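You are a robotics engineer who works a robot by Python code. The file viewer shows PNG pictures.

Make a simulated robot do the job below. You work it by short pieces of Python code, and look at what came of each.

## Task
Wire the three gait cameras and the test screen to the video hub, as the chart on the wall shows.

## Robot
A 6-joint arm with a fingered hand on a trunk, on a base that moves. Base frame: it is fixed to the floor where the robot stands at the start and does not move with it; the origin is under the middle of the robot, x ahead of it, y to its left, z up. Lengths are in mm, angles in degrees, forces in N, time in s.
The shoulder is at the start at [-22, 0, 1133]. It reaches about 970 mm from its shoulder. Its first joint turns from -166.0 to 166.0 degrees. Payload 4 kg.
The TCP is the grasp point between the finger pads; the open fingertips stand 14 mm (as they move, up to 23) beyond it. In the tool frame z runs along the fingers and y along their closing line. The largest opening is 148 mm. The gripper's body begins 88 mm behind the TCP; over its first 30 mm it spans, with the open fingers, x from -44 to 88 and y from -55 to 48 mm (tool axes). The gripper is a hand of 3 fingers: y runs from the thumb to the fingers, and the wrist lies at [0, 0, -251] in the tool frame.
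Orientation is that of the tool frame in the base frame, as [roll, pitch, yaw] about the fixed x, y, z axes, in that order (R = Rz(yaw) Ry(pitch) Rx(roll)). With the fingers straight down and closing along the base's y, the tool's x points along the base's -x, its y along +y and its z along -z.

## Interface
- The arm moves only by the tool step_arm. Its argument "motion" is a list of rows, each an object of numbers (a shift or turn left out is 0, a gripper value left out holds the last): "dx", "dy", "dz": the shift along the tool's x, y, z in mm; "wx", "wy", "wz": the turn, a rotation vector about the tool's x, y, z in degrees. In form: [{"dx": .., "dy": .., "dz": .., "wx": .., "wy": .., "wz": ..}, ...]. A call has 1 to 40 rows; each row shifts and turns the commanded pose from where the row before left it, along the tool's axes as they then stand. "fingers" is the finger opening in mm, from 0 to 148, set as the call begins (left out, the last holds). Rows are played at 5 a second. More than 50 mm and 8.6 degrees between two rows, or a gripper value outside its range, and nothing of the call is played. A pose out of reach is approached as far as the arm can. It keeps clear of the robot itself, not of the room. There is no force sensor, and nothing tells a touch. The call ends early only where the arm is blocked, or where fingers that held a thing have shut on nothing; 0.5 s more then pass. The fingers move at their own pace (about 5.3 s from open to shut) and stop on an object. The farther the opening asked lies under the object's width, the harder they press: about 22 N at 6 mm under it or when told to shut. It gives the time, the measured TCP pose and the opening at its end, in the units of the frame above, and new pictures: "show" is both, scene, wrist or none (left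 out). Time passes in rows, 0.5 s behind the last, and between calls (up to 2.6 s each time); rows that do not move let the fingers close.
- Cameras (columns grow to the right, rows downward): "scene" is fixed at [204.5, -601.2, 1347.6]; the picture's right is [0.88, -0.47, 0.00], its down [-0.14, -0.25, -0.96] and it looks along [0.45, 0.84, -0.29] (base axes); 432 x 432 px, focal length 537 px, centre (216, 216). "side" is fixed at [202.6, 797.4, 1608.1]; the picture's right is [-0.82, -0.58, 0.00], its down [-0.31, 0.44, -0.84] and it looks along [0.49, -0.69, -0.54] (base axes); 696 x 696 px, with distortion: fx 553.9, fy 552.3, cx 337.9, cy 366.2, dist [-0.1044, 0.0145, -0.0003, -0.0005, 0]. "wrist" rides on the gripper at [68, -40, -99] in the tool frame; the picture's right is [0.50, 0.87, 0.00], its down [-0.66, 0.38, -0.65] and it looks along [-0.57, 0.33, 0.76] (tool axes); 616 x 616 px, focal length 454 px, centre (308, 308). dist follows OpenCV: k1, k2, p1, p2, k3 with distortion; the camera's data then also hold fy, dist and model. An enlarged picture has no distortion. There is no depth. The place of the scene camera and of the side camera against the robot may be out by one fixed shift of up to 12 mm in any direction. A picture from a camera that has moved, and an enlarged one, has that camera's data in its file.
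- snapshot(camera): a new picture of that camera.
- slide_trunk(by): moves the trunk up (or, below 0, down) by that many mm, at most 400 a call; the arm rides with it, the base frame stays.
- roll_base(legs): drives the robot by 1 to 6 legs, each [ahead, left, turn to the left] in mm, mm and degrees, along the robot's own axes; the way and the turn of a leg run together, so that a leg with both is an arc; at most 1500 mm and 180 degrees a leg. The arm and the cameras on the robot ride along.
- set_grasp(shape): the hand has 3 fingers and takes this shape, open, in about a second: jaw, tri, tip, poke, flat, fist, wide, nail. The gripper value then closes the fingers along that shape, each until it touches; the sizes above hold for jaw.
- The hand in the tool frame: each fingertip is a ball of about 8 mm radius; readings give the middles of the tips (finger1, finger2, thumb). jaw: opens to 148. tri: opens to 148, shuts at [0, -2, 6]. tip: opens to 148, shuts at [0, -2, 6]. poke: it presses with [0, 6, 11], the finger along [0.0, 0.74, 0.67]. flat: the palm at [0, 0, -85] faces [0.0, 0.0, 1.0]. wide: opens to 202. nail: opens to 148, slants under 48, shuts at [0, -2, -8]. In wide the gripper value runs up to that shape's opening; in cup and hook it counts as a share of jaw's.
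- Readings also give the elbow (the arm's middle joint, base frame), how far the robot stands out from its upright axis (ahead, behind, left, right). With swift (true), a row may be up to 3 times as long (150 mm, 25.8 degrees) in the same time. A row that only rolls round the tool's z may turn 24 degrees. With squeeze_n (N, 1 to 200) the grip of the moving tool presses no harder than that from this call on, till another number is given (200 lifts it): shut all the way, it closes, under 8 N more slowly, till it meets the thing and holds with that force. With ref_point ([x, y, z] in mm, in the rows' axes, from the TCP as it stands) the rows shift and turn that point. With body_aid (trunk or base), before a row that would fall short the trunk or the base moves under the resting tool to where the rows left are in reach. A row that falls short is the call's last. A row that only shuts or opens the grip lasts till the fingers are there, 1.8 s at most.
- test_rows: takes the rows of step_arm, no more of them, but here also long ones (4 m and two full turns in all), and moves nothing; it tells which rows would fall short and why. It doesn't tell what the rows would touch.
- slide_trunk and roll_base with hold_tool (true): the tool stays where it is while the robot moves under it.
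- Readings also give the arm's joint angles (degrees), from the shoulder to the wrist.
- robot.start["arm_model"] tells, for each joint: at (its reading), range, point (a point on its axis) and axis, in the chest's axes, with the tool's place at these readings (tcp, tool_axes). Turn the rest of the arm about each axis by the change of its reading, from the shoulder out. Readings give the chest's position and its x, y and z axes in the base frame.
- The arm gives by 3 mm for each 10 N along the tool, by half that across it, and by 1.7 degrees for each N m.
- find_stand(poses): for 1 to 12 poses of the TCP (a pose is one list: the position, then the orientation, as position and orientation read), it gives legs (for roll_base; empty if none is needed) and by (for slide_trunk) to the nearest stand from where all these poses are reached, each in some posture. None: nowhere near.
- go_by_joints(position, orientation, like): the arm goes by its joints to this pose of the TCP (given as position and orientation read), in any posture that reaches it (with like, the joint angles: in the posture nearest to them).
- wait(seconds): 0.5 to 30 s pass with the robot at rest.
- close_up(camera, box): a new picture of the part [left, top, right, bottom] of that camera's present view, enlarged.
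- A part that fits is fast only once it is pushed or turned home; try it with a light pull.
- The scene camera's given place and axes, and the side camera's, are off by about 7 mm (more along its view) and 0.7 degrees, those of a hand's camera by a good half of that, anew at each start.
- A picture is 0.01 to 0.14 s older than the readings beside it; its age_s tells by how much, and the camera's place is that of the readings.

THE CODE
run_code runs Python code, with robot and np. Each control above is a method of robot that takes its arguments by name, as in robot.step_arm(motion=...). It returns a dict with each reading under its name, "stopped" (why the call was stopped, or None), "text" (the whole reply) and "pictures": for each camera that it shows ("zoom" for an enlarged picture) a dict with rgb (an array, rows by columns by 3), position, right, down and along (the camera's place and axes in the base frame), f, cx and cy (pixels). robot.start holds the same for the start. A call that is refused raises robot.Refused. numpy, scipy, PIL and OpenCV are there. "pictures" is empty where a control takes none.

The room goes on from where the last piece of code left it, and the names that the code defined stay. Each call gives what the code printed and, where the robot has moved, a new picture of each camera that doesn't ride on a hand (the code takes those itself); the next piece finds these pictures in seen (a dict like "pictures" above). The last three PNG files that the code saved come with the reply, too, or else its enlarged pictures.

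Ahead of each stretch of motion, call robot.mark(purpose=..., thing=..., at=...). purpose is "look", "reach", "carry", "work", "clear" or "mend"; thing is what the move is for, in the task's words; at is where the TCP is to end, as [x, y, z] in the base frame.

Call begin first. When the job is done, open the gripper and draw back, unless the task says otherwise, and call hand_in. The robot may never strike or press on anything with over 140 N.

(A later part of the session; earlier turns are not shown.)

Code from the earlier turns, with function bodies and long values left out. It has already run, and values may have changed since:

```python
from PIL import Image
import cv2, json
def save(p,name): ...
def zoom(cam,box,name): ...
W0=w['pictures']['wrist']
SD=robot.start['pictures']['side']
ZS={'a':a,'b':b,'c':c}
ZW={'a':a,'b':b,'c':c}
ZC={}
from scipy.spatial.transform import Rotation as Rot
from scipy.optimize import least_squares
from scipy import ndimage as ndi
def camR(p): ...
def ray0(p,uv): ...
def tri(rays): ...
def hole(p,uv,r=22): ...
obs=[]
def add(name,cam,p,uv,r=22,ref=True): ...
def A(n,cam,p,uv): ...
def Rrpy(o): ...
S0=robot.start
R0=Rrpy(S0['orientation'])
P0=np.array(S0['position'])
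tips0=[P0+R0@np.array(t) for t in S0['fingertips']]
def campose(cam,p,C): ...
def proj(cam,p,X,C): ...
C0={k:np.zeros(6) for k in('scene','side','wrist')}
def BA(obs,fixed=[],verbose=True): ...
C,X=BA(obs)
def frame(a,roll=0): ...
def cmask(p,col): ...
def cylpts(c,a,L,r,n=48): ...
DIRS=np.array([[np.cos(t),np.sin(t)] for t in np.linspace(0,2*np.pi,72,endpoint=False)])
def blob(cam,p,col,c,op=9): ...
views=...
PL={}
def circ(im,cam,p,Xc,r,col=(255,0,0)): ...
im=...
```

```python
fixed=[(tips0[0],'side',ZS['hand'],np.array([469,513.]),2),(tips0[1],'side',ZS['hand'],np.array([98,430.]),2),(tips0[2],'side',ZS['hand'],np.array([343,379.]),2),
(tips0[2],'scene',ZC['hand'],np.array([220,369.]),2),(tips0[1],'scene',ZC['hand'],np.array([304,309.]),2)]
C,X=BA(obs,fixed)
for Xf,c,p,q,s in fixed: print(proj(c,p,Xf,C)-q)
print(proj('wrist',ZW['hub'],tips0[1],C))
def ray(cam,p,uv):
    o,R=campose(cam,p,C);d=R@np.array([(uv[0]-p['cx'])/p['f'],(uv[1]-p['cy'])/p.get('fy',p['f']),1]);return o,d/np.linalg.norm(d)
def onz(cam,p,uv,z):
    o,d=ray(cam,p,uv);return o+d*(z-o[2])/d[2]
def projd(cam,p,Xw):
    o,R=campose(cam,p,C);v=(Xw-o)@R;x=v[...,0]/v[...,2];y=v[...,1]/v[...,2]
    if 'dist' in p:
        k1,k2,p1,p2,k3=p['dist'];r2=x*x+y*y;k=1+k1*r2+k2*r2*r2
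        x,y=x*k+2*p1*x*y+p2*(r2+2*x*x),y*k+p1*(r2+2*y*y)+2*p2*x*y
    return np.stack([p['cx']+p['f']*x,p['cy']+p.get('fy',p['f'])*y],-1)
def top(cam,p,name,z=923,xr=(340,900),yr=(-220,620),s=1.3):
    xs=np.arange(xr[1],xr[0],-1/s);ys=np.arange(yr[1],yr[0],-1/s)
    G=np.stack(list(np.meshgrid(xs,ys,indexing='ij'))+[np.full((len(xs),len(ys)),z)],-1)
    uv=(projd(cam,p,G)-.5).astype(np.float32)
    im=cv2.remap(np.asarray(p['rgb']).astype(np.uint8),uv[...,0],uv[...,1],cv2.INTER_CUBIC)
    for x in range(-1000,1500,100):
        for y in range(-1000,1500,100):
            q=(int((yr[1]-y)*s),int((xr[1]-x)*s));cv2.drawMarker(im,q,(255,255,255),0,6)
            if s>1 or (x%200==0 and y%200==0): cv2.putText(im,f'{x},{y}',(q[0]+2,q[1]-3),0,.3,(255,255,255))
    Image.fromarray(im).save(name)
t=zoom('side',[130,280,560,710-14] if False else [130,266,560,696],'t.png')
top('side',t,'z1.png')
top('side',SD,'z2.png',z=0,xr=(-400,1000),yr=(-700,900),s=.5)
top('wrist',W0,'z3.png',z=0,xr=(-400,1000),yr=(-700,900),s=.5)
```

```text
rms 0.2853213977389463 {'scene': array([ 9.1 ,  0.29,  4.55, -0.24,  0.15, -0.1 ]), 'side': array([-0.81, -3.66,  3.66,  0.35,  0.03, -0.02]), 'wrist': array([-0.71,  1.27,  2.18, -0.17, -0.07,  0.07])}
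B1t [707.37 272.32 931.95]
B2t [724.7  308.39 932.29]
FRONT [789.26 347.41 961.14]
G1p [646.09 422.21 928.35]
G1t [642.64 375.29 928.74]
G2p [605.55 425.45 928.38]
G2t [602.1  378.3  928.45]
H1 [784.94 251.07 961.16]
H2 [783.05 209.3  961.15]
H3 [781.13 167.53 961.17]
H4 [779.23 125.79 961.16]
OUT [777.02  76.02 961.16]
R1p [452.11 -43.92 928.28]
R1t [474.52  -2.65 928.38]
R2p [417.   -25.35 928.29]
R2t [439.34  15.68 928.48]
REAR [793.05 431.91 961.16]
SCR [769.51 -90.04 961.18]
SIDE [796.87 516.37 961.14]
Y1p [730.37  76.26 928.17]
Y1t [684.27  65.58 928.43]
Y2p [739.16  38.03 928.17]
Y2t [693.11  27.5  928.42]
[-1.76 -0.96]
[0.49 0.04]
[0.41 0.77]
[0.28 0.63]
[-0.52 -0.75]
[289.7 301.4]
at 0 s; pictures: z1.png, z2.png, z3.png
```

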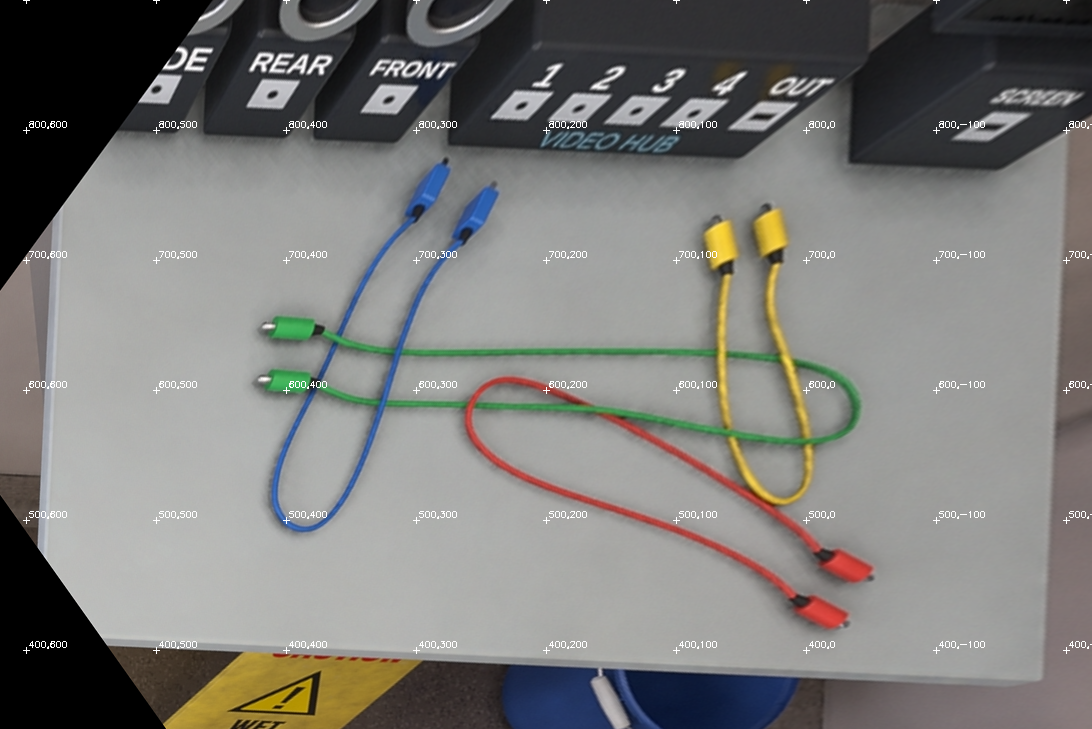

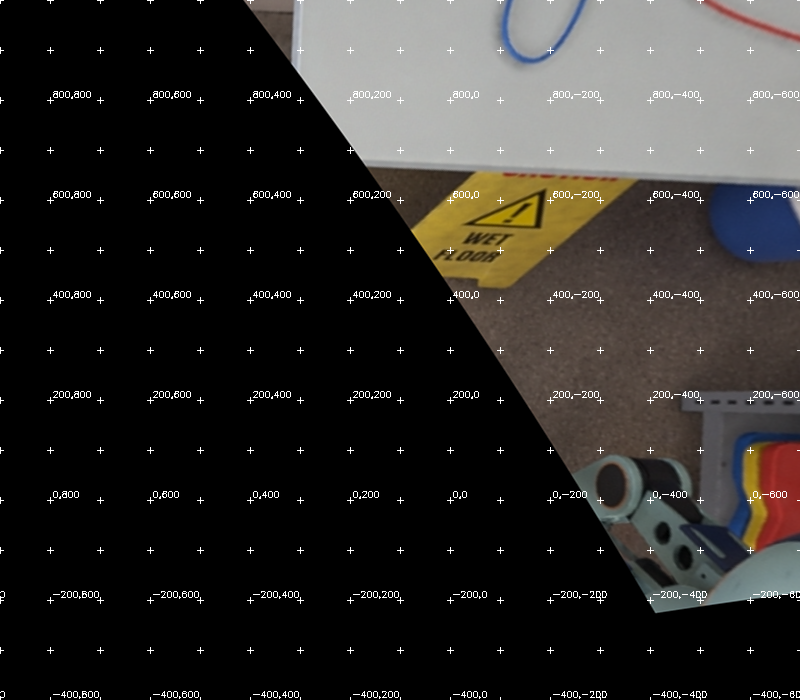

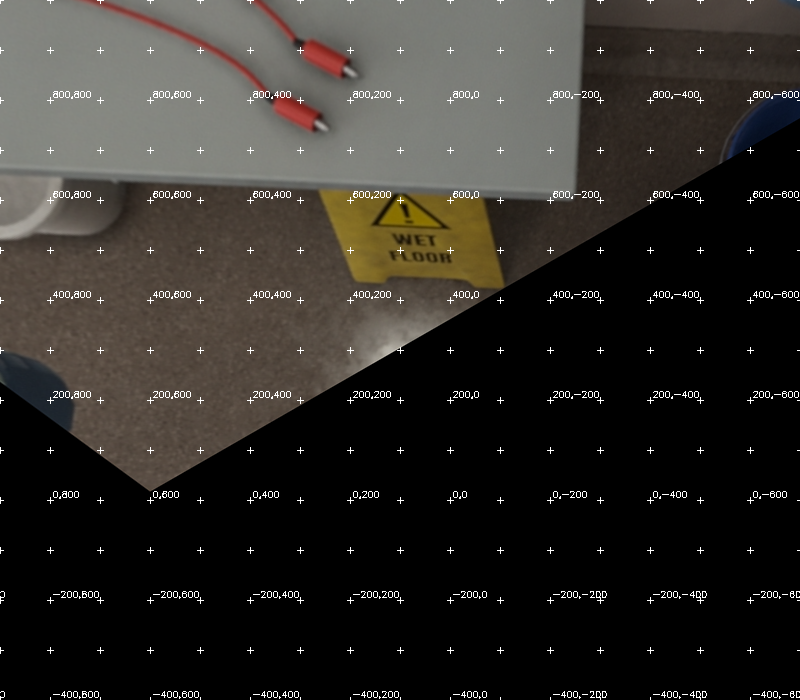

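```python
import itertools
def boxpts(c,F,d,rr=1.2):
    P=[]
    sph=np.array([v for v in itertools.product([-1,0,1],repeat=3) if any(v)],float);sph/=np.linalg.norm(sph,axis=1)[:,None]
    for s in itertools.product([-1,1],repeat=3): P.append(c+(np.array(s)*(np.array(d)/2-rr)+sph*rr)@F.T)
    return np.concatenate(P)
def blob(cam,p,col,c,op=3,poly=None):
    m=cmask(p,col).astype(np.uint8)
    if poly is not None:
        k=np.zeros_like(m);cv2.fillPoly(k,[np.array(poly,np.int32)],1);m&=k
    m=cv2.morphologyEx(m,cv2.MORPH_OPEN,cv2.getStructuringElement(cv2.MORPH_ELLIPSE,(op,op)))
    l,n=ndi.label(m);uv=proj(cam,p,c,C).astype(int);k=l[uv[1],uv[0]]
    ys,xs=np.nonzero(l==k);return np.c_[xs+.5,ys+.5]
def dirv(y,p=0): y,p=np.radians([y,p]); return np.array([np.cos(y)*np.cos(p),np.sin(y)*np.cos(p),np.sin(p)])
c1=X['B1t']+24*dirv(-25.6);c2=X['B2t']+24*dirv(-25.6)
V=[(0,'side',ZS['a'],[(200,70),(300,70),(300,195),(270,207),(200,215)]),(1,'side',ZS['a'],[(80,120),(180,120),(180,235),(145,252),(80,260)]),
(0,'wrist',ZW['blu'],[(170,220),(300,180),(320,278),(205,322)]),(1,'wrist',ZW['blu'],[(245,308),(360,265),(385,360),(270,400)]),(0,'scene',ZC['cams'],[(214,347),(300,347),(300,415),(214,415)])]
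sup=[(blob(cam,p,'B',[c1,c2][i],3,poly)@DIRS.T).max(0)+.3 for i,cam,p,poly in V]
def res(x):
    cs=[x[[0,1,4]],x[[2,3,4]]]
    return np.concatenate([(proj(cam,p,boxpts(cs[i],frame(dirv(x[5])),x[6:9]),C)@DIRS.T).max(0)-s for (i,cam,p,_),s in zip(V,sup)])
s=least_squares(res,np.r_[c1[:2],c2[:2],932,-25.6,28,12,20],loss='soft_l1');print(s.x,np.sqrt(np.mean(s.fun**2)))
PL['B1']=(s.x[[0,1,4]],s.x[5]);PL['B2']=(s.x[[2,3,4]],s.x[5])
for n,y in dict(Y1=13.3,Y2=13.3,R1=-118.1,R2=-118.1,G1=85.6,G2=85.6).items(): PL[n]=((X[n+'p']+X[n+'t'])/2+.3*dirv(y),y)
# lens front ring centre of REAR and FRONT
print('REAR lens',tri([ray('side',ZS['cams'],(358,157)),ray('wrist',ZW['cams'],(358,528))]))
print('REAR box top corner',tri([ray('side',ZS['cams'],(281,297)),ray('wrist',ZW['cams'],(405,462))]))
print('hub top corner',tri([ray('side',ZS['hub'],(82,422)),ray('wrist',ZW['hub'],(601,484))]))
print('scr base corner',tri([ray('side',ZS['scr'],(326,295)),ray('wrist',ZW['scr'],(515,496))]))
print('screen low corner',tri([ray('side',ZS['scr'],(208,318)),ray('wrist',W0,(220,428))]))
AM=robot.start['arm_model']
def FK(q,S):
    T=np.eye(4);pts=[]
    for i in range(7):
        a=np.array(AM['axis'][i]);p=np.array(AM['point'][i]);pts.append(T[:3,:3]@p+T[:3,3])
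        if not a.any(): continue
        R=Rot.from_rotvec(a/np.linalg.norm(a)*np.radians(q[i]-AM['at'][i])).as_matrix()
        M=np.eye(4);M[:3,:3]=R;M[:3,3]=p-R@p;T=T@M
    Rc=np.array(S['chest axes']).T;pc=np.array(S['chest position'])
    return pc+Rc@(T[:3,:3]@np.array(AM['tcp'])+T[:3,3]),Rc@T[:3,:3]@np.array(AM['tool_axes']).T,[pc+Rc@p for p in pts]
print(FK(S0['joint angles'],S0))
```

```text
[728.17 261.68 745.72 297.91 931.72 -25.86  27.05  10.99  20.18] 1.0563150541386122
REAR lens (array([ 794.16,  431.81, 1030.87]), [0.0, 0.0])
REAR box top corner (array([ 796.36,  461.96, 1002.43]), [0.2, 0.2])
hub top corner (array([ 788.12,  274.34, 1002.6 ]), [0.4, 0.4])
scr base corner (array([ 774.9 ,  -33.07, 1002.2 ]), [0.6, 0.6])
screen low corner (array([ 795.3 ,    9.59, 1006.6 ]), [0.7, 0.7])
(array([ 326.5 , -116.71, 1278.49]), array([[-1., -0.,  0.],
       [-0.,  1., -0.],
       [-0., -0., -1.]]), [array([-41.97,  -0.8 , 966.77]), array([ -21.13,   -0.8 , 1132.97]), array([ -24.65,    6.01, 1245.07]), array([   2.53,    8.34, 1508.42]), array([ 107.81,  -31.01, 1540.85]), array([ 326.29, -116.6 , 1529.14]), array([ 326.4 , -116.63, 1459.09])])
at 0 s; pictures: none, as the robot has not moved
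```

```python
ZT=921.5; YAW=-2.59
def Rhand(yaw,th=55,topang=30):
    a=dirv(yaw);up=np.array([0,0,1.]);t=np.radians(th)
    z=a*np.sin(t)-up*np.cos(t);e=a*np.cos(t)+up*np.sin(t)
    return np.array([e,np.cross(z,e),z]).T@Rot.from_euler('z',-topang,degrees=True).as_matrix()
lo=np.array(AM['range'])[:,0];hi=np.array(AM['range'])[:,1];IDX=[0,1,3,4,5,6]
def IK(P,R,q0,S):
    def res(v):
        q=np.zeros(7);q[IDX]=v;p,r,_=FK(q,S)
        return np.r_[p-P,200*Rot.from_matrix(r@R.T).as_rotvec(),1e-3*(v-np.array(q0)[IDX])]
    s=least_squares(res,np.array(q0,float)[IDX],method='lm');q=np.zeros(7);q[IDX]=s.x;return q,np.linalg.norm(s.fun[:6])
def shifted(S,d): return {'chest axes':S['chest axes'],'chest position':np.array(S['chest position'])+d}
seq=['B1','SCR','B2','OUT','Y1','FRONT','Y2','H1','R1','H2','R2','REAR','G1','SIDE','G2','H4']
def key(n):
    if n in PL: return PL[n][0]-6*dirv(PL[n][1])+[0,0,12],PL[n][1]
    return X[n]-20*dirv(YAW)+[0,0,12],YAW
for d,q0 in [((0,0,0),[-25,50,0,70,-80,-45,130]),((50,200,0),[-10,45,0,80,-60,-30,110]),((30,220,-270),[-10,35,0,60,45,45,20])]:
    S=shifted(S0,np.array(d));q=q0;print(d);prev=None
    for n in seq:
        P,y=key(n)
        if prev is not None:
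            for t in (.2,.4,.6,.8): q,e=IK(prev[0]+(P-prev[0])*t,Rhand(prev[1]+(y-prev[1])*t),q,S)
        q,e=IK(P,Rhand(y),q,S);prev=(P,y);print(' ',n,q[IDX].round(0),round(e,1))
```

```text
(0, 0, 0)
  B1 [-32.  60.  59. -76.  49. 168.] 0.0
  SCR [   8.   43.   88. -202.   13.  259.] 0.0
  B2 [-34.  67.  43. -69.  53. 158.] 0.0
  OUT [  -9.   44.   86. -138.   15.  205.] 0.0
  Y1 [  -3.   41.   99. -202.   23.  254.] 0.0
  FRONT [-32.  62.  49. -70.  32. 145.] 0.0
  Y2 [   2.   42.   97. -212.   23.  262.] 0.0
  H1 [-24.  52.  69. -90.  23. 164.] 0.0
  R1 [-16.  51.  78. -38.  90. 210.] 0.0
  H2 [ -21.   49.   74. -100.   21.  172.] 0.0
  R2 [-18.  47.  86. -36.  88. 215.] 0.0
  REAR [-37.  80.  12. -52.  44. 123.] 9.6
  G1 [ -16.   62.   53. -116.  -56.  132.] 0.0
  SIDE [-40.  81.  12. -56.  38. 128.] 51.2
  G2 [ -17.   55.   68. -110.  -52.  124.] 0.0
  H4 [-13.  45.  83.  58. -17.  11.] 0.0
(50, 200, 0)
  B1 [-17.  42.  97.  72. -37.  18.] 0.0
  SCR [ 29.  45.  84. -70. -24. 116.] 0.0
  B2 [-20.  45.  90.  80. -38.  11.] 0.0
  OUT [ 12.  39.  97. -27. -19.  82.] 0.0
  Y1 [ 20.  40. 103. -57. -35.  93.] 0.0
  FRONT [-17.  41.  91.  52. -21.  19.] 0.0
  Y2 [ 24.  42.  98. -65. -35.  99.] 0.0
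  H1 [ -7.  38.  97.  25. -19.  40.] 0.0
  R1 [  4.  42.  96. 129. -73.  27.] 0.0
  H2 [ -2.  38.  98.  13. -19.  50.] 0.0
  R2 [  2.  39. 104. 129. -71.  32.] 0.0
  REAR [-24.  46.  83.  73. -25.   2.] 0.0
  G1 [   1.   49.   80. -114.  -63.  110.] 0.0
  SIDE [-31.  52.  70.  91. -29. -14.] 0.0
  G2 [   1.   45.   91. -111.  -61.  104.] 0.0
  H4 [  7.  38.  98. -13. -19.  70.] 0.0
(30, 220, -270)
  B1 [-15.  21.  83. 118. -39. -40.] 0.0
  SCR [  31.   33.   59.  224.  -37. -171.] 0.0
  B2 [-18.  26.  76. 120. -43. -41.] 0.0
  OUT [  15.   22.   76.  209.  -23. -153.] 0.0
  Y1 [  23.   19.   87.  244.  -35. -200.] 0.0
  FRONT [-15.  25.  72. 144. -27. -78.] 0.0
  Y2 [  27.   23.   81.  243.  -39. -199.] 0.0
  H1 [ -5.  21.  78. 162. -20. -99.] 0.0
  R1 [  6.  23.  80. 131. -95.  -1.] 0.0
  H2 [  -0.   20.   79.  173.  -19. -112.] 0.0
  R2 [  4.  17.  89. 132. -94.   3.] 0.0
  REAR [-23.  30.  63. 138. -34. -70.] 0.0
  G1 [   3.   34.   61.  236.  -82. -219.] 0.0
  SIDE [-30.  39.  47. 137. -44. -69.] 0.0
  G2 [   3.   26.   74.  237.  -79. -224.] 0.0
  H4 [   9.   21.   78.  198.  -20. -140.] 0.0
at 0 s; pictures: none, as the robot has not moved
```

```python
def rpy(R): return [float(v) for v in Rot.from_matrix(R).as_euler('xyz',degrees=True)]
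def L(v): return [round(float(x),2) for x in v]
def pose(S): return np.array(S['position'],float),Rrpy(S['orientation'])
robot.mark(purpose='reach',thing='blue lead',at=L(P0+[50,190,0]))
S=robot.roll_base(legs=[[50,190,0]]);print(S['text'])
W1=robot.snapshot(camera='wrist')['pictures']['wrist'];save(W1,'w.png');S1=S
```

```text
clock: 2.4
position: [375.5, 69.8, 1278.5]
orientation: [180.0, 0.1, 180.0]
finger_gap: 147.9
shape: jaw
fingertips: [[70.9, 41.1, 5.9], [-70.5, 41.0, 6.1], [0.5, -82.1, 6.5]]
joint angles: [21.4, -9.6, 0.0, 95.8, 2.6, 87.1, -111.4]
elbow: [52.5, 195.1, 1508.6]
trunk travel left (down, up): [-282.0, 35.0]
robot x, y, heading: [50.9, 185.7, -0.1]
stands out: [408.0, 273.0, 337.0, 260.0]
chest position: [-2.6, 187.0, 1137.0]
chest axes: [[0.9923, 0.0001, -0.1242], [0.0, 1.0, 0.0009], [0.1242, -0.0008, 0.9923]]
at 2 s; pictures: scene, side, w.png
```

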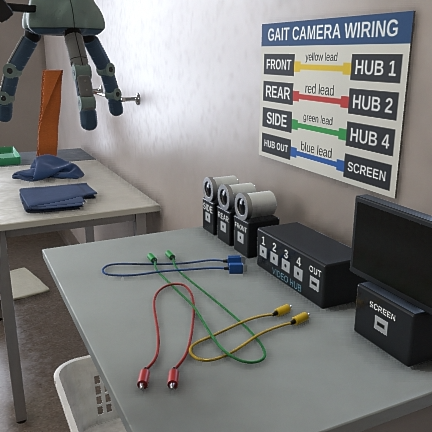

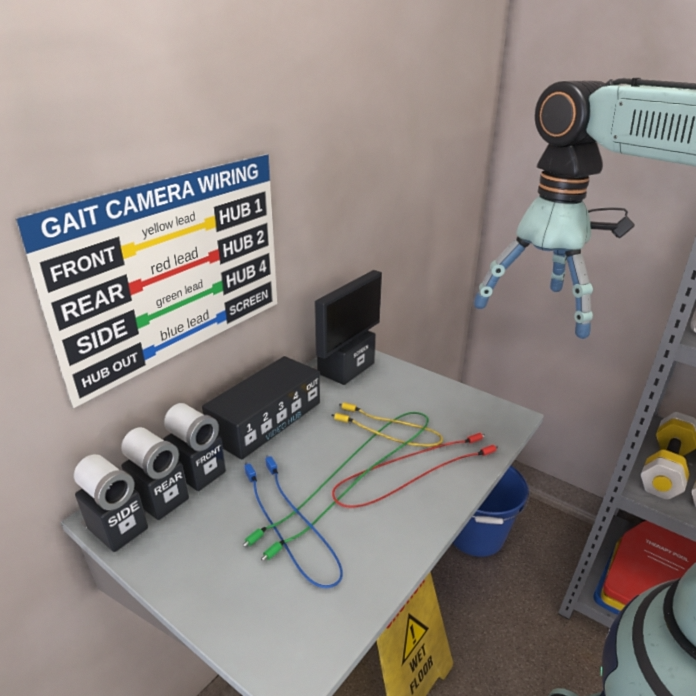

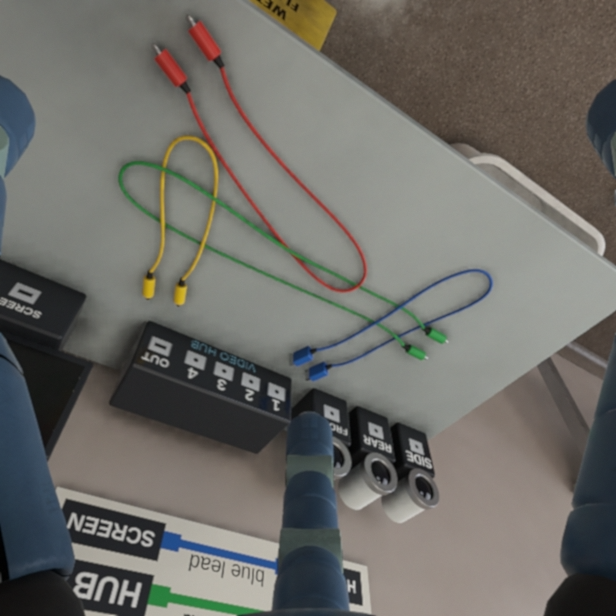

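```python
SOCK=['SIDE','REAR','FRONT','H1','H2','H3','H4','OUT','SCR']
SIZE=dict(scene=432,side=696,wrist=616)
def snap(cam): return robot.snapshot(camera=cam)['pictures'][cam]
def zoomat(cam,Xw,mm,full=None,name=None):
    full=full or snap(cam);o,R=campose(cam,full,C);dz=(Xw-o)@R[:,2]
    if dz<=0: return None
    uv=projd(cam,full,np.asarray(Xw,float));N=SIZE[cam]
    if uv.min()<0 or uv.max()>N: return None
    w=int(np.clip(mm*full['f']/dz,np.ceil(N/6),N));l,t=np.clip(np.round(uv-w/2),0,N-w).astype(int)
    p=robot.close_up(camera=cam,box=[int(l),int(t),int(l+w),int(t+w)])['pictures']['zoom']
    if name: save(p,name)
    return p
FS=frame(dirv(YAW))
def findhole(cam,p,n):
    # rectify on the panel, find the dark hole ringed by the light plate
    k=8;g=np.arange(-22,22,1/k);U,Vv=np.meshgrid(g,g)
    G=X[n]+U[...,None]*FS[:,1]+Vv[...,None]*FS[:,2];uv=(proj(cam,p,G,C)-.5).astype(np.float32)
    im=cv2.remap(np.asarray(p['rgb']).astype(np.float32).min(2),uv[...,0],uv[...,1],cv2.INTER_LINEAR)
    hi_=np.percentile(im,88);m=im<(hi_+np.percentile(im,20))/2;l,c=ndi.label(m);best=None
    for i in range(1,c+1):
        b=l==i;ar=b.sum()/k/k
        if b[0].any() or b[-1].any() or b[:,0].any() or b[:,-1].any() or ar<12: continue
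        u,v=U[b].mean(),Vv[b].mean();w,h=np.ptp(U[b]),np.ptp(Vv[b])
        ok=(12<w<19 and 4<h<9 and ar>.8*w*h) if n in('OUT','SCR') else (4.5<w<8.5 and abs(w-h)<.8)
        if ok and np.hypot(u,v)<9: best=(proj(cam,p,X[n]+u*FS[:,1]+v*FS[:,2],C),np.array([u,v,w,h]))
    return best
WV=[]
def wristview(S,keep=True,verbose=True):
    full=snap('wrist');o=[]
    for n in SOCK:
        p=zoomat('wrist',X[n],60,full)
        if p is None: continue
        b=findhole('wrist',p,n)
        if b is not None:
            o.append((n,{a:v for a,v in p.items() if a!='rgb'},b[0]))
            if verbose: print(n,b[1])
    if keep and o: WV.append((S,o))
    P,R=pose(S)
    if verbose: print('mount',R.T@(full['position']-P),Rot.from_matrix(R.T@camR(full)).as_euler('xyz',degrees=True))
    return full
_=wristview(S1)
E1=np.array([np.cos(np.pi/6),.5,0])
def toolpose(pinch,yaw,r,th=55):
    R=Rhand(yaw,th);return np.asarray(pinch,float)-R@(-E1*r/2+[0,0,6]),R
c,y=PL['B1']
Pn,Rn=toolpose(c-70*dirv(y)+[0,0,150],y,29)
q,e=IK(Pn,Rn,[-17,42,0,97,72,-37,18],S1);print(Pn,q,e)
robot.mark(purpose='reach',thing='blue lead plug',at=L(Pn))
S=robot.go_by_joints(position=L(Pn),orientation=L(rpy(Rn)),like=L(q));print(S['text']);print(Pn,rpy(Rn))
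CP,CR=Pn,Rn
save(wristview(S),'w.png')
```

```text
SIDE [3.21 2.04 6.62 6.5 ]
REAR [3.09 1.67 6.62 6.5 ]
FRONT [3.05 1.4  6.62 6.5 ]
H1 [2.87 0.95 6.5  6.38]
H2 [2.86 0.79 6.62 6.5 ]
H3 [2.83 0.61 6.62 6.5 ]
H4 [2.76 0.49 6.75 6.5 ]
OUT [ 2.8   0.27 15.25  5.75]
SCR [ 2.59 -0.44 15.25  5.62]
mount [ 68.43 -39.1  -98.72] [-40.95   0.18  60.01]
[ 668.24  290.73 1097.04] [-23.76  22.16   0.   103.25  94.13 -40.72  -4.2 ] 2.978328022962941e-05
clock: 5.5
position: [666.9, 291.8, 1096.7]
orientation: [144.3, -45.3, 19.3]
finger_gap: 147.9
shape: jaw
fingertips: [[70.9, 41.1, 5.9], [-70.5, 41.0, 6.1], [0.5, -82.1, 6.5]]
joint angles: [-23.8, 22.0, 0.0, 103.4, 94.0, -40.8, -4.0]
elbow: [227.8, 259.7, 1440.1]
trunk travel left (down, up): [-282.0, 35.0]
robot x, y, heading: [51.0, 186.1, -0.1]
stands out: [678.0, 273.0, 338.0, 260.0]
chest position: [-2.7, 187.7, 1136.7]
chest axes: [[0.9922, 0.0, -0.1243], [0.0, 1.0, 0.0002], [0.1243, -0.0002, 0.9922]]
[ 668.24  290.73 1097.04] [144.47035513331727, -45.186645401674454, 19.32688594923108]
mount [ 70.2  -38.65 -98.5 ] [-40.62  -0.07  59.88]
at 6 s; pictures: scene, side, w.png
```

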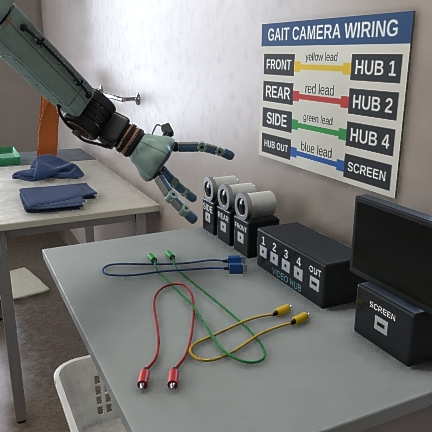

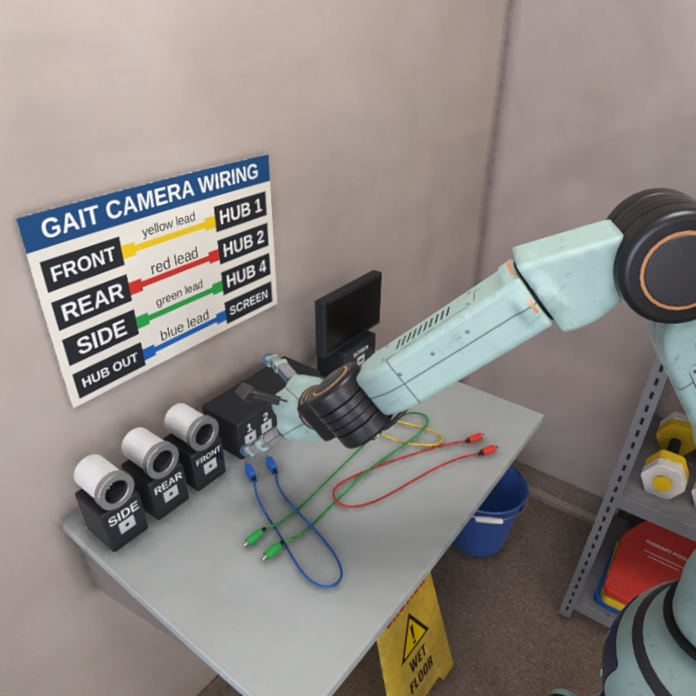

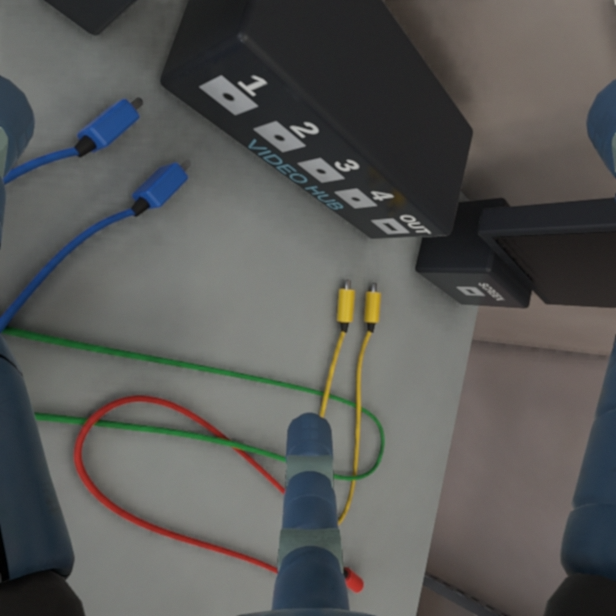

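```python
S2=S
def rect(cam,p,n,h=30,k=6):
    g=np.arange(-h,h,1/k)+.5/k;U,Vv=np.meshgrid(-g,-g)
    G=X[n]+U[...,None]*FS[:,1]+Vv[...,None]*FS[:,2];uv=(proj(cam,p,G,C)-.5).astype(np.float32)
    return cv2.remap(np.asarray(p['rgb']).astype(np.uint8),uv[...,0],uv[...,1],cv2.INTER_LINEAR),U,Vv
W2=snap('wrist')
ims=[rect('wrist',zoomat('wrist',X[n],60,W2),n)[0] for n in('H1','H4','SCR')]
ims2=[rect('side',ZS['hub'],'H1')[0],rect('side',ZS['cams'],'REAR')[0],rect('scene',ZC['scr'],'SCR')[0]]
Image.fromarray(np.vstack([np.hstack(ims),np.hstack(ims2)])).save('z1.png')
def tipsw(S,P=None,R=None):
    if P is None:P,R=pose(S)
    return [P+R@np.array(t) for t in S['fingertips']]
p=zoomat('scene',CP,200);im=np.array(p['rgb']).astype(np.uint8).copy();ZC['h2']=p
for t in tipsw(S,CP,CR): circ(im,'scene',p,t,8)
Image.fromarray(im).resize((864,864),Image.BICUBIC).save('z2.png')
im=np.array(W2['rgb']).astype(np.uint8).copy()
for t in tipsw(S,CP,CR): circ(im,'wrist',W2,t,8)
for n in X: circ(im,'wrist',W2,X[n],2,(255,0,255))
Image.fromarray(im).resize((924,924),Image.BICUBIC).save('z3.png')
print(CR.T@(W2['position']-CP),Rot.from_matrix(CR.T@camR(W2)).as_euler('xyz',degrees=True))
```

```text
[ 69.23 -39.83 -99.65] [-40.65   0.13  59.97]
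at 6 s; pictures: z1.png, z2.png, z3.png
```

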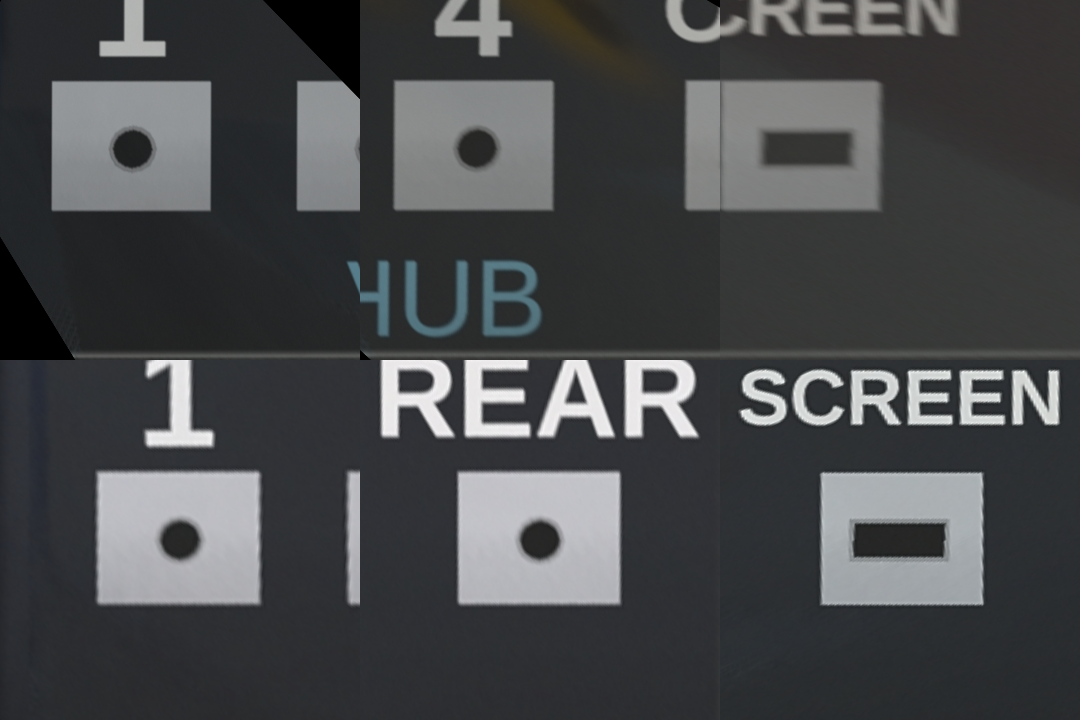

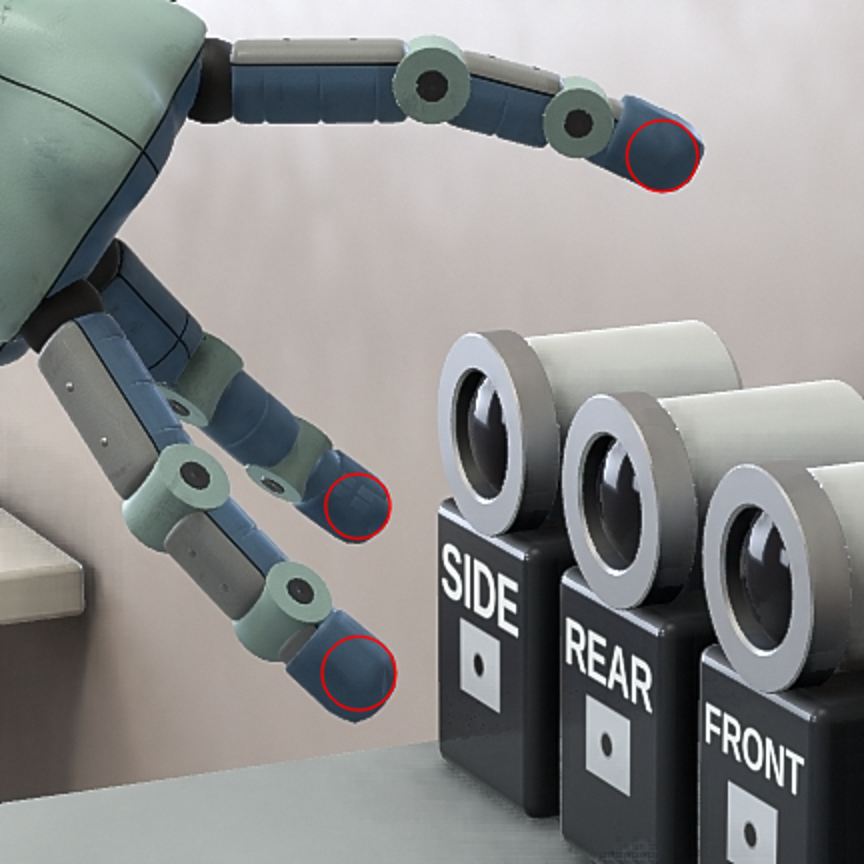

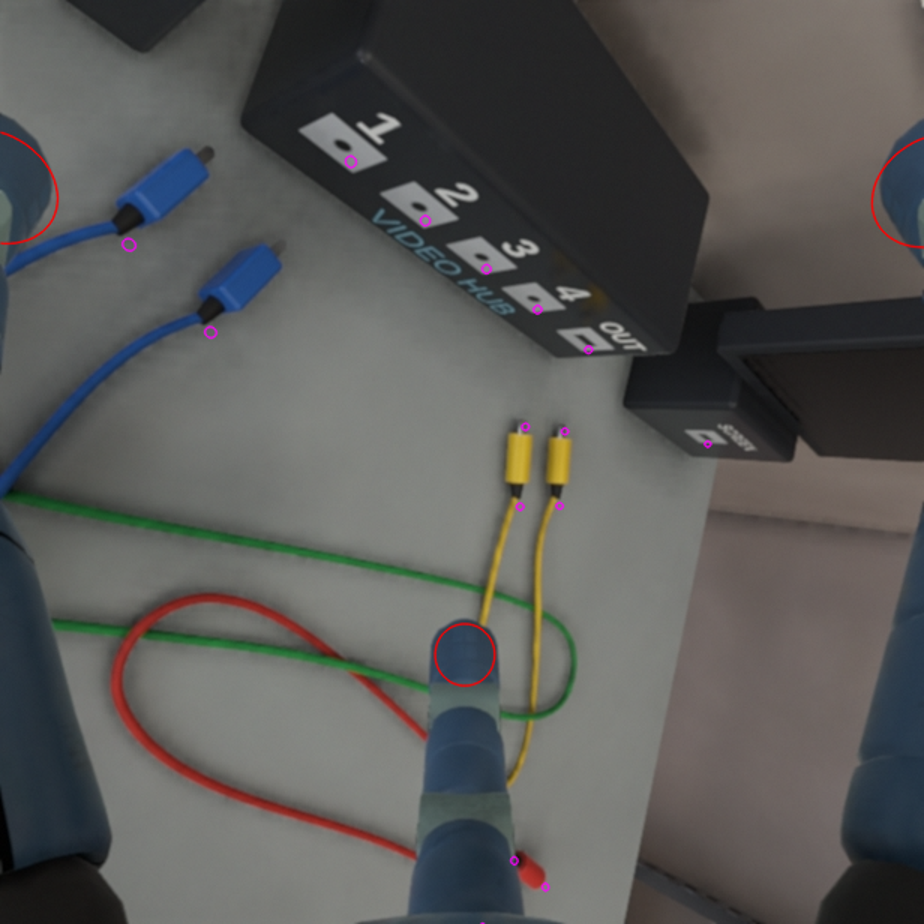

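```python
def findhole(cam,p,n,tol=9):
    k=8;rgb,U,Vv=rect(cam,p,n,tol+13,k);im=rgb.astype(np.float32).min(2)
    m=im<(np.percentile(im,94)+np.percentile(im[im>0],20))/2;l,c=ndi.label(m);best=None
    for i in range(1,c+1):
        b=l==i;ar=b.sum()/k/k
        if b[0].any() or b[-1].any() or b[:,0].any() or b[:,-1].any() or ar<12: continue
        u,v=U[b].mean(),Vv[b].mean();w,h=np.ptp(U[b]),np.ptp(Vv[b])
        ok=(13.5<w<17 and 5<h<7 and ar>.9*w*h) if n in('OUT','SCR') else (5.7<w<7.5 and abs(w-h)<.6 and ar>.74*w*h)
        if ok and np.hypot(u,v)<tol: best=(proj(cam,p,X[n]+u*FS[:,1]+v*FS[:,2],C),np.array([u,v,w,h]))
    return best
o=[]
for n in SOCK:
    p=zoomat('wrist',X[n],60,W2)
    if p is None: continue
    b=findhole('wrist',p,n,20)
    if b: o.append((n,{a:v for a,v in p.items() if a!='rgb'},b[0]));print(n,b[1])
for n,uv in dict(B2t=(118,226),B1t=(204,317),Y1t=(516,497),Y2t=(556,497),Y1p=(520,419),Y2p=(561,424)).items(): o.append((n,W2,np.array(uv)/1.5))
WV.append((S2,o))
WV.insert(0,(S0,[(n,p,q) for n,c,p,q in obs if c=='wrist']))
fobs=[t for t in obs if t[1]!='wrist']
tw=tipsw(S2,(CP+pose(S2)[0])/2,CR)
fixed+=[(tw[0],'scene',ZC['h2'],np.array([663,152])/2,2),(tw[2],'scene',ZC['h2'],np.array([355,505])/2,2),(tw[1],'scene',ZC['h2'],np.array([357,678])/2,2)]
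def BA2():
    names=sorted(X);nv=len(WV)
    def un(x): return {'scene':x[:6],'side':x[6:12],'wrist':x[12:18]},x[18:18+6*nv].reshape(-1,6),dict(zip(names,x[18+6*nv:].reshape(-1,3)))
    def res(x):
        C_,D,X_=un(x);r=[]
        for n,c,p,q in fobs: r+=list((proj(c,p,X_[n],C_)-q)/(2.5 if n[-1] in 'tp' else .5))
        for (S_,o),d in zip(WV,D):
            for n,p,q in o: r+=list((proj('wrist',p,X_[n],{'wrist':C_['wrist']+d})-q)/((2.5 if p['f']>600 else 1) if n[-1] in 'tp' else .5))
            r+=list(d[:3]/.6)+list(d[3:]/.15)
        for Xf,c,p,q,s in fixed: r+=list((proj(c,p,Xf,C_)-q)/s)
        for k,(sp,sr) in dict(scene=(8,.5),side=(8,.5),wrist=(3.5,.3)).items(): r+=list(C_[k][:3]/sp)+list(C_[k][3:]/sr)
        zs=np.array([X_[n][2] for n in SOCK]);r+=list((zs-zs.mean())/.2)
        zs=np.array([X_[n][2] for n in names if n[0] in 'YRG' and n[-1] in 'tp']);r+=list((zs-zs.mean())/.5)
        return np.array(r)
    s=least_squares(res,np.r_[C['scene'],C['side'],C['wrist'],np.zeros(6*nv),np.ravel([X[n] for n in names])],method='lm')
    C_,D,X_=un(s.x);print('rms',np.sqrt(np.mean(s.fun**2)),np.abs(s.fun).max(),C_);print(D)
    for n in names: print(n,X_[n])
    return C_,X_
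Xold=X;Cold=C
C,X=BA2()
for Xf,c,p,q,s in fixed: print(proj(c,p,Xf,C)-q)
im=np.array(W2['rgb']).astype(np.uint8).copy()
for t in tipsw(S,CP,CR): circ(im,'wrist',W2,t,8)
for n in X: circ(im,'wrist',W2,X[n],2,(255,0,255))
Image.fromarray(im).resize((924,924),Image.BICUBIC).save('z3.png')
```

```text
H1 [7.88 5.15 6.62 6.5 ]
H2 [8.71 5.16 6.62 6.5 ]
H3 [9.58 5.17 6.62 6.5 ]
H4 [10.48  5.22  6.62  6.5 ]
OUT [11.57  5.21 15.12  5.75]
SCR [15.46  5.18 15.    5.5 ]
rms 0.36839764223173443 1.5048156060744304 {'scene': array([ 9.68,  0.56,  4.2 , -0.21,  0.11, -0.16]), 'side': array([-2.77, -2.73, -2.41,  0.33, -0.04, -0.04]), 'wrist': array([-0.21,  2.21,  2.61, -0.18, -0.08, -0.05])}
[[ 0.13 -0.21 -0.05 -0.03  0.08  0.08]
 [-0.03 -0.07  0.05  0.11 -0.07 -0.05]
 [-0.11  0.35  0.07 -0.12 -0.03 -0.04]]
B1t [709.51 275.64 930.78]
B2t [727.02 312.33 930.88]
FRONT [791.47 351.66 959.93]
G1p [647.54 426.65 926.88]
G1t [644.17 379.49 927.16]
G2p [606.79 429.85 926.89]
G2t [603.39 382.44 926.93]
H1 [787.22 254.83 959.9 ]
H2 [785.32 212.81 959.93]
H3 [783.39 170.84 959.98]
H4 [781.52 128.87 959.99]
OUT [779.31  78.9  960.01]
R1p [453.13 -42.05 926.82]
R1t [475.6   -0.57 926.9 ]
R2p [417.85 -23.45 926.82]
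R2t [440.25  17.8  926.96]
REAR [795.21 436.59 959.94]
SCR [771.92 -87.89 959.96]
SIDE [798.98 521.52 959.93]
Y1p [732.4   79.21 926.7 ]
Y1t [686.51  68.42 926.88]
Y2p [741.29  40.73 926.77]
Y2t [695.39  30.18 926.87]
[-2.26 -1.59]
[ 2.44 -0.1 ]
[1.12 0.92]
[-0.01  0.32]
[-0.44 -0.75]
[-1.44  3.01]
[0.53 1.53]
[-0.46 -1.57]
at 6 s; pictures: z3.png
```

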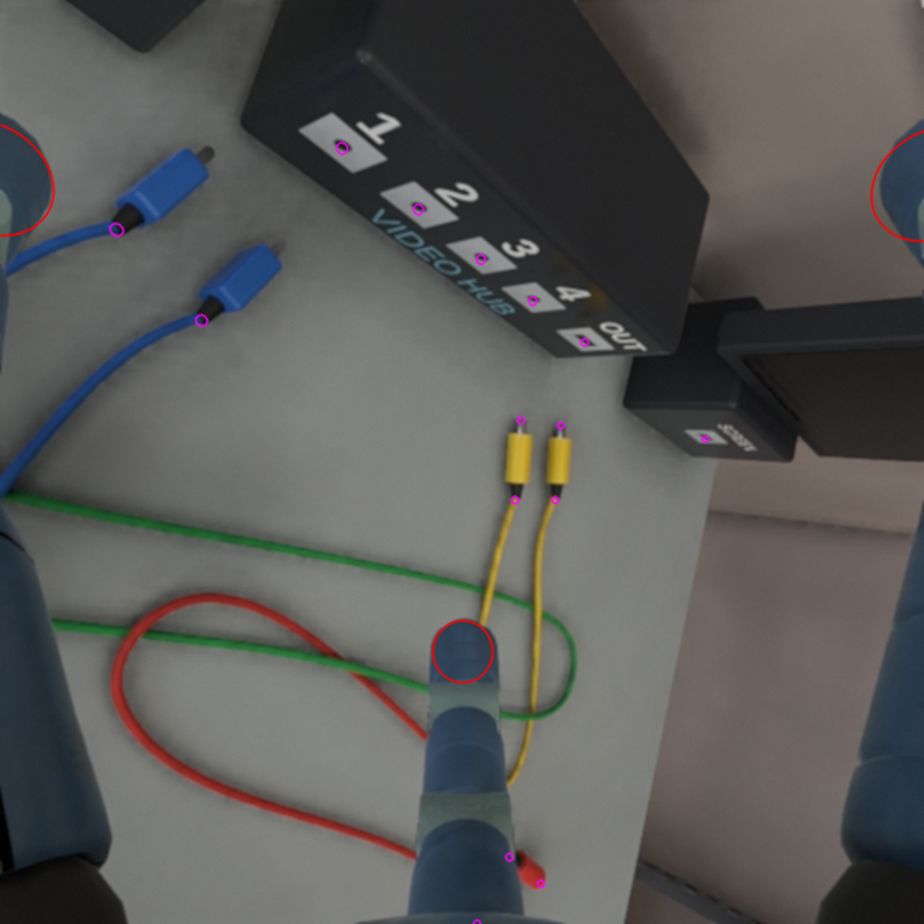

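```python
ZT=920.0;YAW=-2.57;FS=frame(dirv(YAW))
for n in('B1','B2'): PL[n]=(PL[n][0]+X[n+'t']-Xold[n+'t'],PL[n][1])
for n,y in dict(Y1=13.3,Y2=13.3,R1=-118.2,R2=-118.2,G1=85.6,G2=85.6).items(): PL[n]=((X[n+'p']+X[n+'t'])/2+.3*dirv(y),y)
print(PL)
from scipy.interpolate import PchipInterpolator
def rows_of(poses,P,R):
    rows=[]
    for p,r in poses:
        d=R.T@(p-P);w=np.degrees(Rot.from_matrix(R.T@r).as_rotvec())
        rows.append({k:round(float(v),3) for k,v in zip(('dx','dy','dz','wx','wy','wz'),np.r_[d,w])});P,R=p,r
    return rows
def plan(wps,v=35,w=7.5,nmin=1):
    Ps=[CP]+[np.asarray(p,float) for p,r in wps];Rs=[CR]+[r for p,r in wps]
    seg=[max(np.linalg.norm(Ps[i+1]-Ps[i])/v,np.degrees(Rot.from_matrix(Rs[i].T@Rs[i+1]).magnitude())/w,1e-3) for i in range(len(wps))]
    t=np.r_[0,np.cumsum(seg)];Q=Rot.from_matrix(Rs).as_quat()
    for i in range(1,len(Q)):
        if Q[i]@Q[i-1]<0: Q[i]*=-1
    f=PchipInterpolator(t,np.c_[Ps,Q]);n=max(nmin,int(np.ceil(t[-1])))
    while True:
        k=np.arange(n)+.5;sp=np.minimum(1,np.minimum(k,n-k)/min(2.5,n/2));u=np.cumsum(sp)/sp.sum()*t[-1]
        out=[(x[:3],Rot.from_quat(x[3:]).as_matrix()) for x in f(u)];rows=rows_of(out,CP,CR)
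        if all(np.linalg.norm([r['dx'],r['dy'],r['dz']])<min(49,v*1.25) and np.linalg.norm([r['wx'],r['wy'],r['wz']])<min(8.5,w*1.25) for r in rows): return out,rows
        n+=1
def brief(S):
    P,R=pose(S)
    print('t',S['clock'],'stop',S['stopped'],'pos',P,'err',P-CP,np.degrees(Rot.from_matrix(R@CR.T).as_rotvec()),'gap',S['finger_gap'],'tips',S['fingertips'],'q',S['joint angles'])
def go(wps,purpose,thing,v=35,w=7.5,nmin=1,**kw):
    global CP,CR,S
    out,rows=plan(wps,v,w,nmin)
    robot.mark(purpose=purpose,thing=thing,at=L(out[-1][0]))
    for i in range(0,len(rows),40):
        S=robot.step_arm(motion=rows[i:i+40],**kw)
        if S['stopped']: print(S['text']);CP,CR=pose(S);return S
    CP,CR=out[-1];brief(S);return S
def lat(y): return np.array([-np.sin(np.radians(y)),np.cos(np.radians(y)),0])
UP=np.array([0,0,1.])
def at(n,s,l,h):
    c,y=PL[n];p=c+s*dirv(y)+l*lat(y);p[2]=ZT+h;return p
y=PL['B1'][1]
go([toolpose(at('B1',-4,-6,48),y,29)],'reach','blue lead plug',nmin=17,fingers=42)
print(S['text'])
def overlay(cam,p,name=None,scale=1,extra=None):
    im=np.array(p['rgb']).astype(np.uint8).copy()
    if scale!=1:
        im=cv2.resize(im,None,fx=scale,fy=scale,interpolation=cv2.INTER_CUBIC);p=dict(p,f=p['f']*scale,cx=p['cx']*scale,cy=p['cy']*scale)
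    for t in tipsw(S,CP,CR): circ(im,cam,p,t,8)
    if extra: extra(im,cam,p)
    if name: Image.fromarray(im).save(name)
    return im
Wc=wristview(S);overlay('wrist',Wc,'w.png')
overlay('scene',zoomat('scene',CP-[20,0,0],150),'z1.png',2)
overlay('side',zoomat('side',CP-[20,0,0],150),'z2.png')
```

```text
{'Y1': (array([709.75,  73.88, 926.79]), 13.3), 'Y2': (array([718.63,  35.52, 926.82]), 13.3), 'R1': (array([464.22, -21.57, 926.86]), -118.2), 'R2': (array([428.91,  -3.09, 926.89]), -118.2), 'G1': (array([645.88, 403.37, 927.02]), 85.6), 'G2': (array([605.12, 406.44, 926.91]), 85.6), 'B1': (array([730.31, 264.99, 930.56]), np.float64(-25.860983459209656)), 'B2': (array([748.04, 301.85, 930.31]), np.float64(-25.860983459209656))}
t 9.3 stop None pos [726.5 261.2 984.2] err [-0.65  1.35  0.88] [-0.11 -0.05 -0.15] gap 41.3 tips [[24.7, 14.3, 6.7], [-24.4, 14.9, 5.6], [-0.1, -29.4, 5.5]] q [-17.8, 38.2, 0.0, 95.7, 79.4, -36.7, 9.8]
clock: 9.3
position: [726.5, 261.2, 984.2]
orientation: [144.3, -45.2, 19.3]
finger_gap: 41.3
shape: jaw
fingertips: [[24.7, 14.3, 6.7], [-24.4, 14.9, 5.6], [-0.1, -29.4, 5.5]]
joint angles: [-17.8, 38.2, 0.0, 95.7, 79.4, -36.7, 9.8]
elbow: [307.7, 270.9, 1367.1]
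joints allow a turn about the tool's z of: [160.0, -180.0]
trunk travel left (down, up): [-282.0, 35.0]
robot x, y, heading: [50.9, 186.1, -0.1]
stands out: [708.0, 273.0, 338.0, 260.0]
chest position: [-2.6, 187.9, 1136.7]
chest axes: [[0.9922, 0.0, -0.1244], [0.0, 1.0, 0.0], [0.1244, 0.0, 0.9922]]
H1 [-1.5  -1.6   6.88  6.88]
H2 [-2.51 -1.63  7.12  6.88]
mount [  68.37  -40.13 -100.28] [-40.96   0.04  59.94]
at 9 s; pictures: scene, side, w.png, z1.png, z2.png
```

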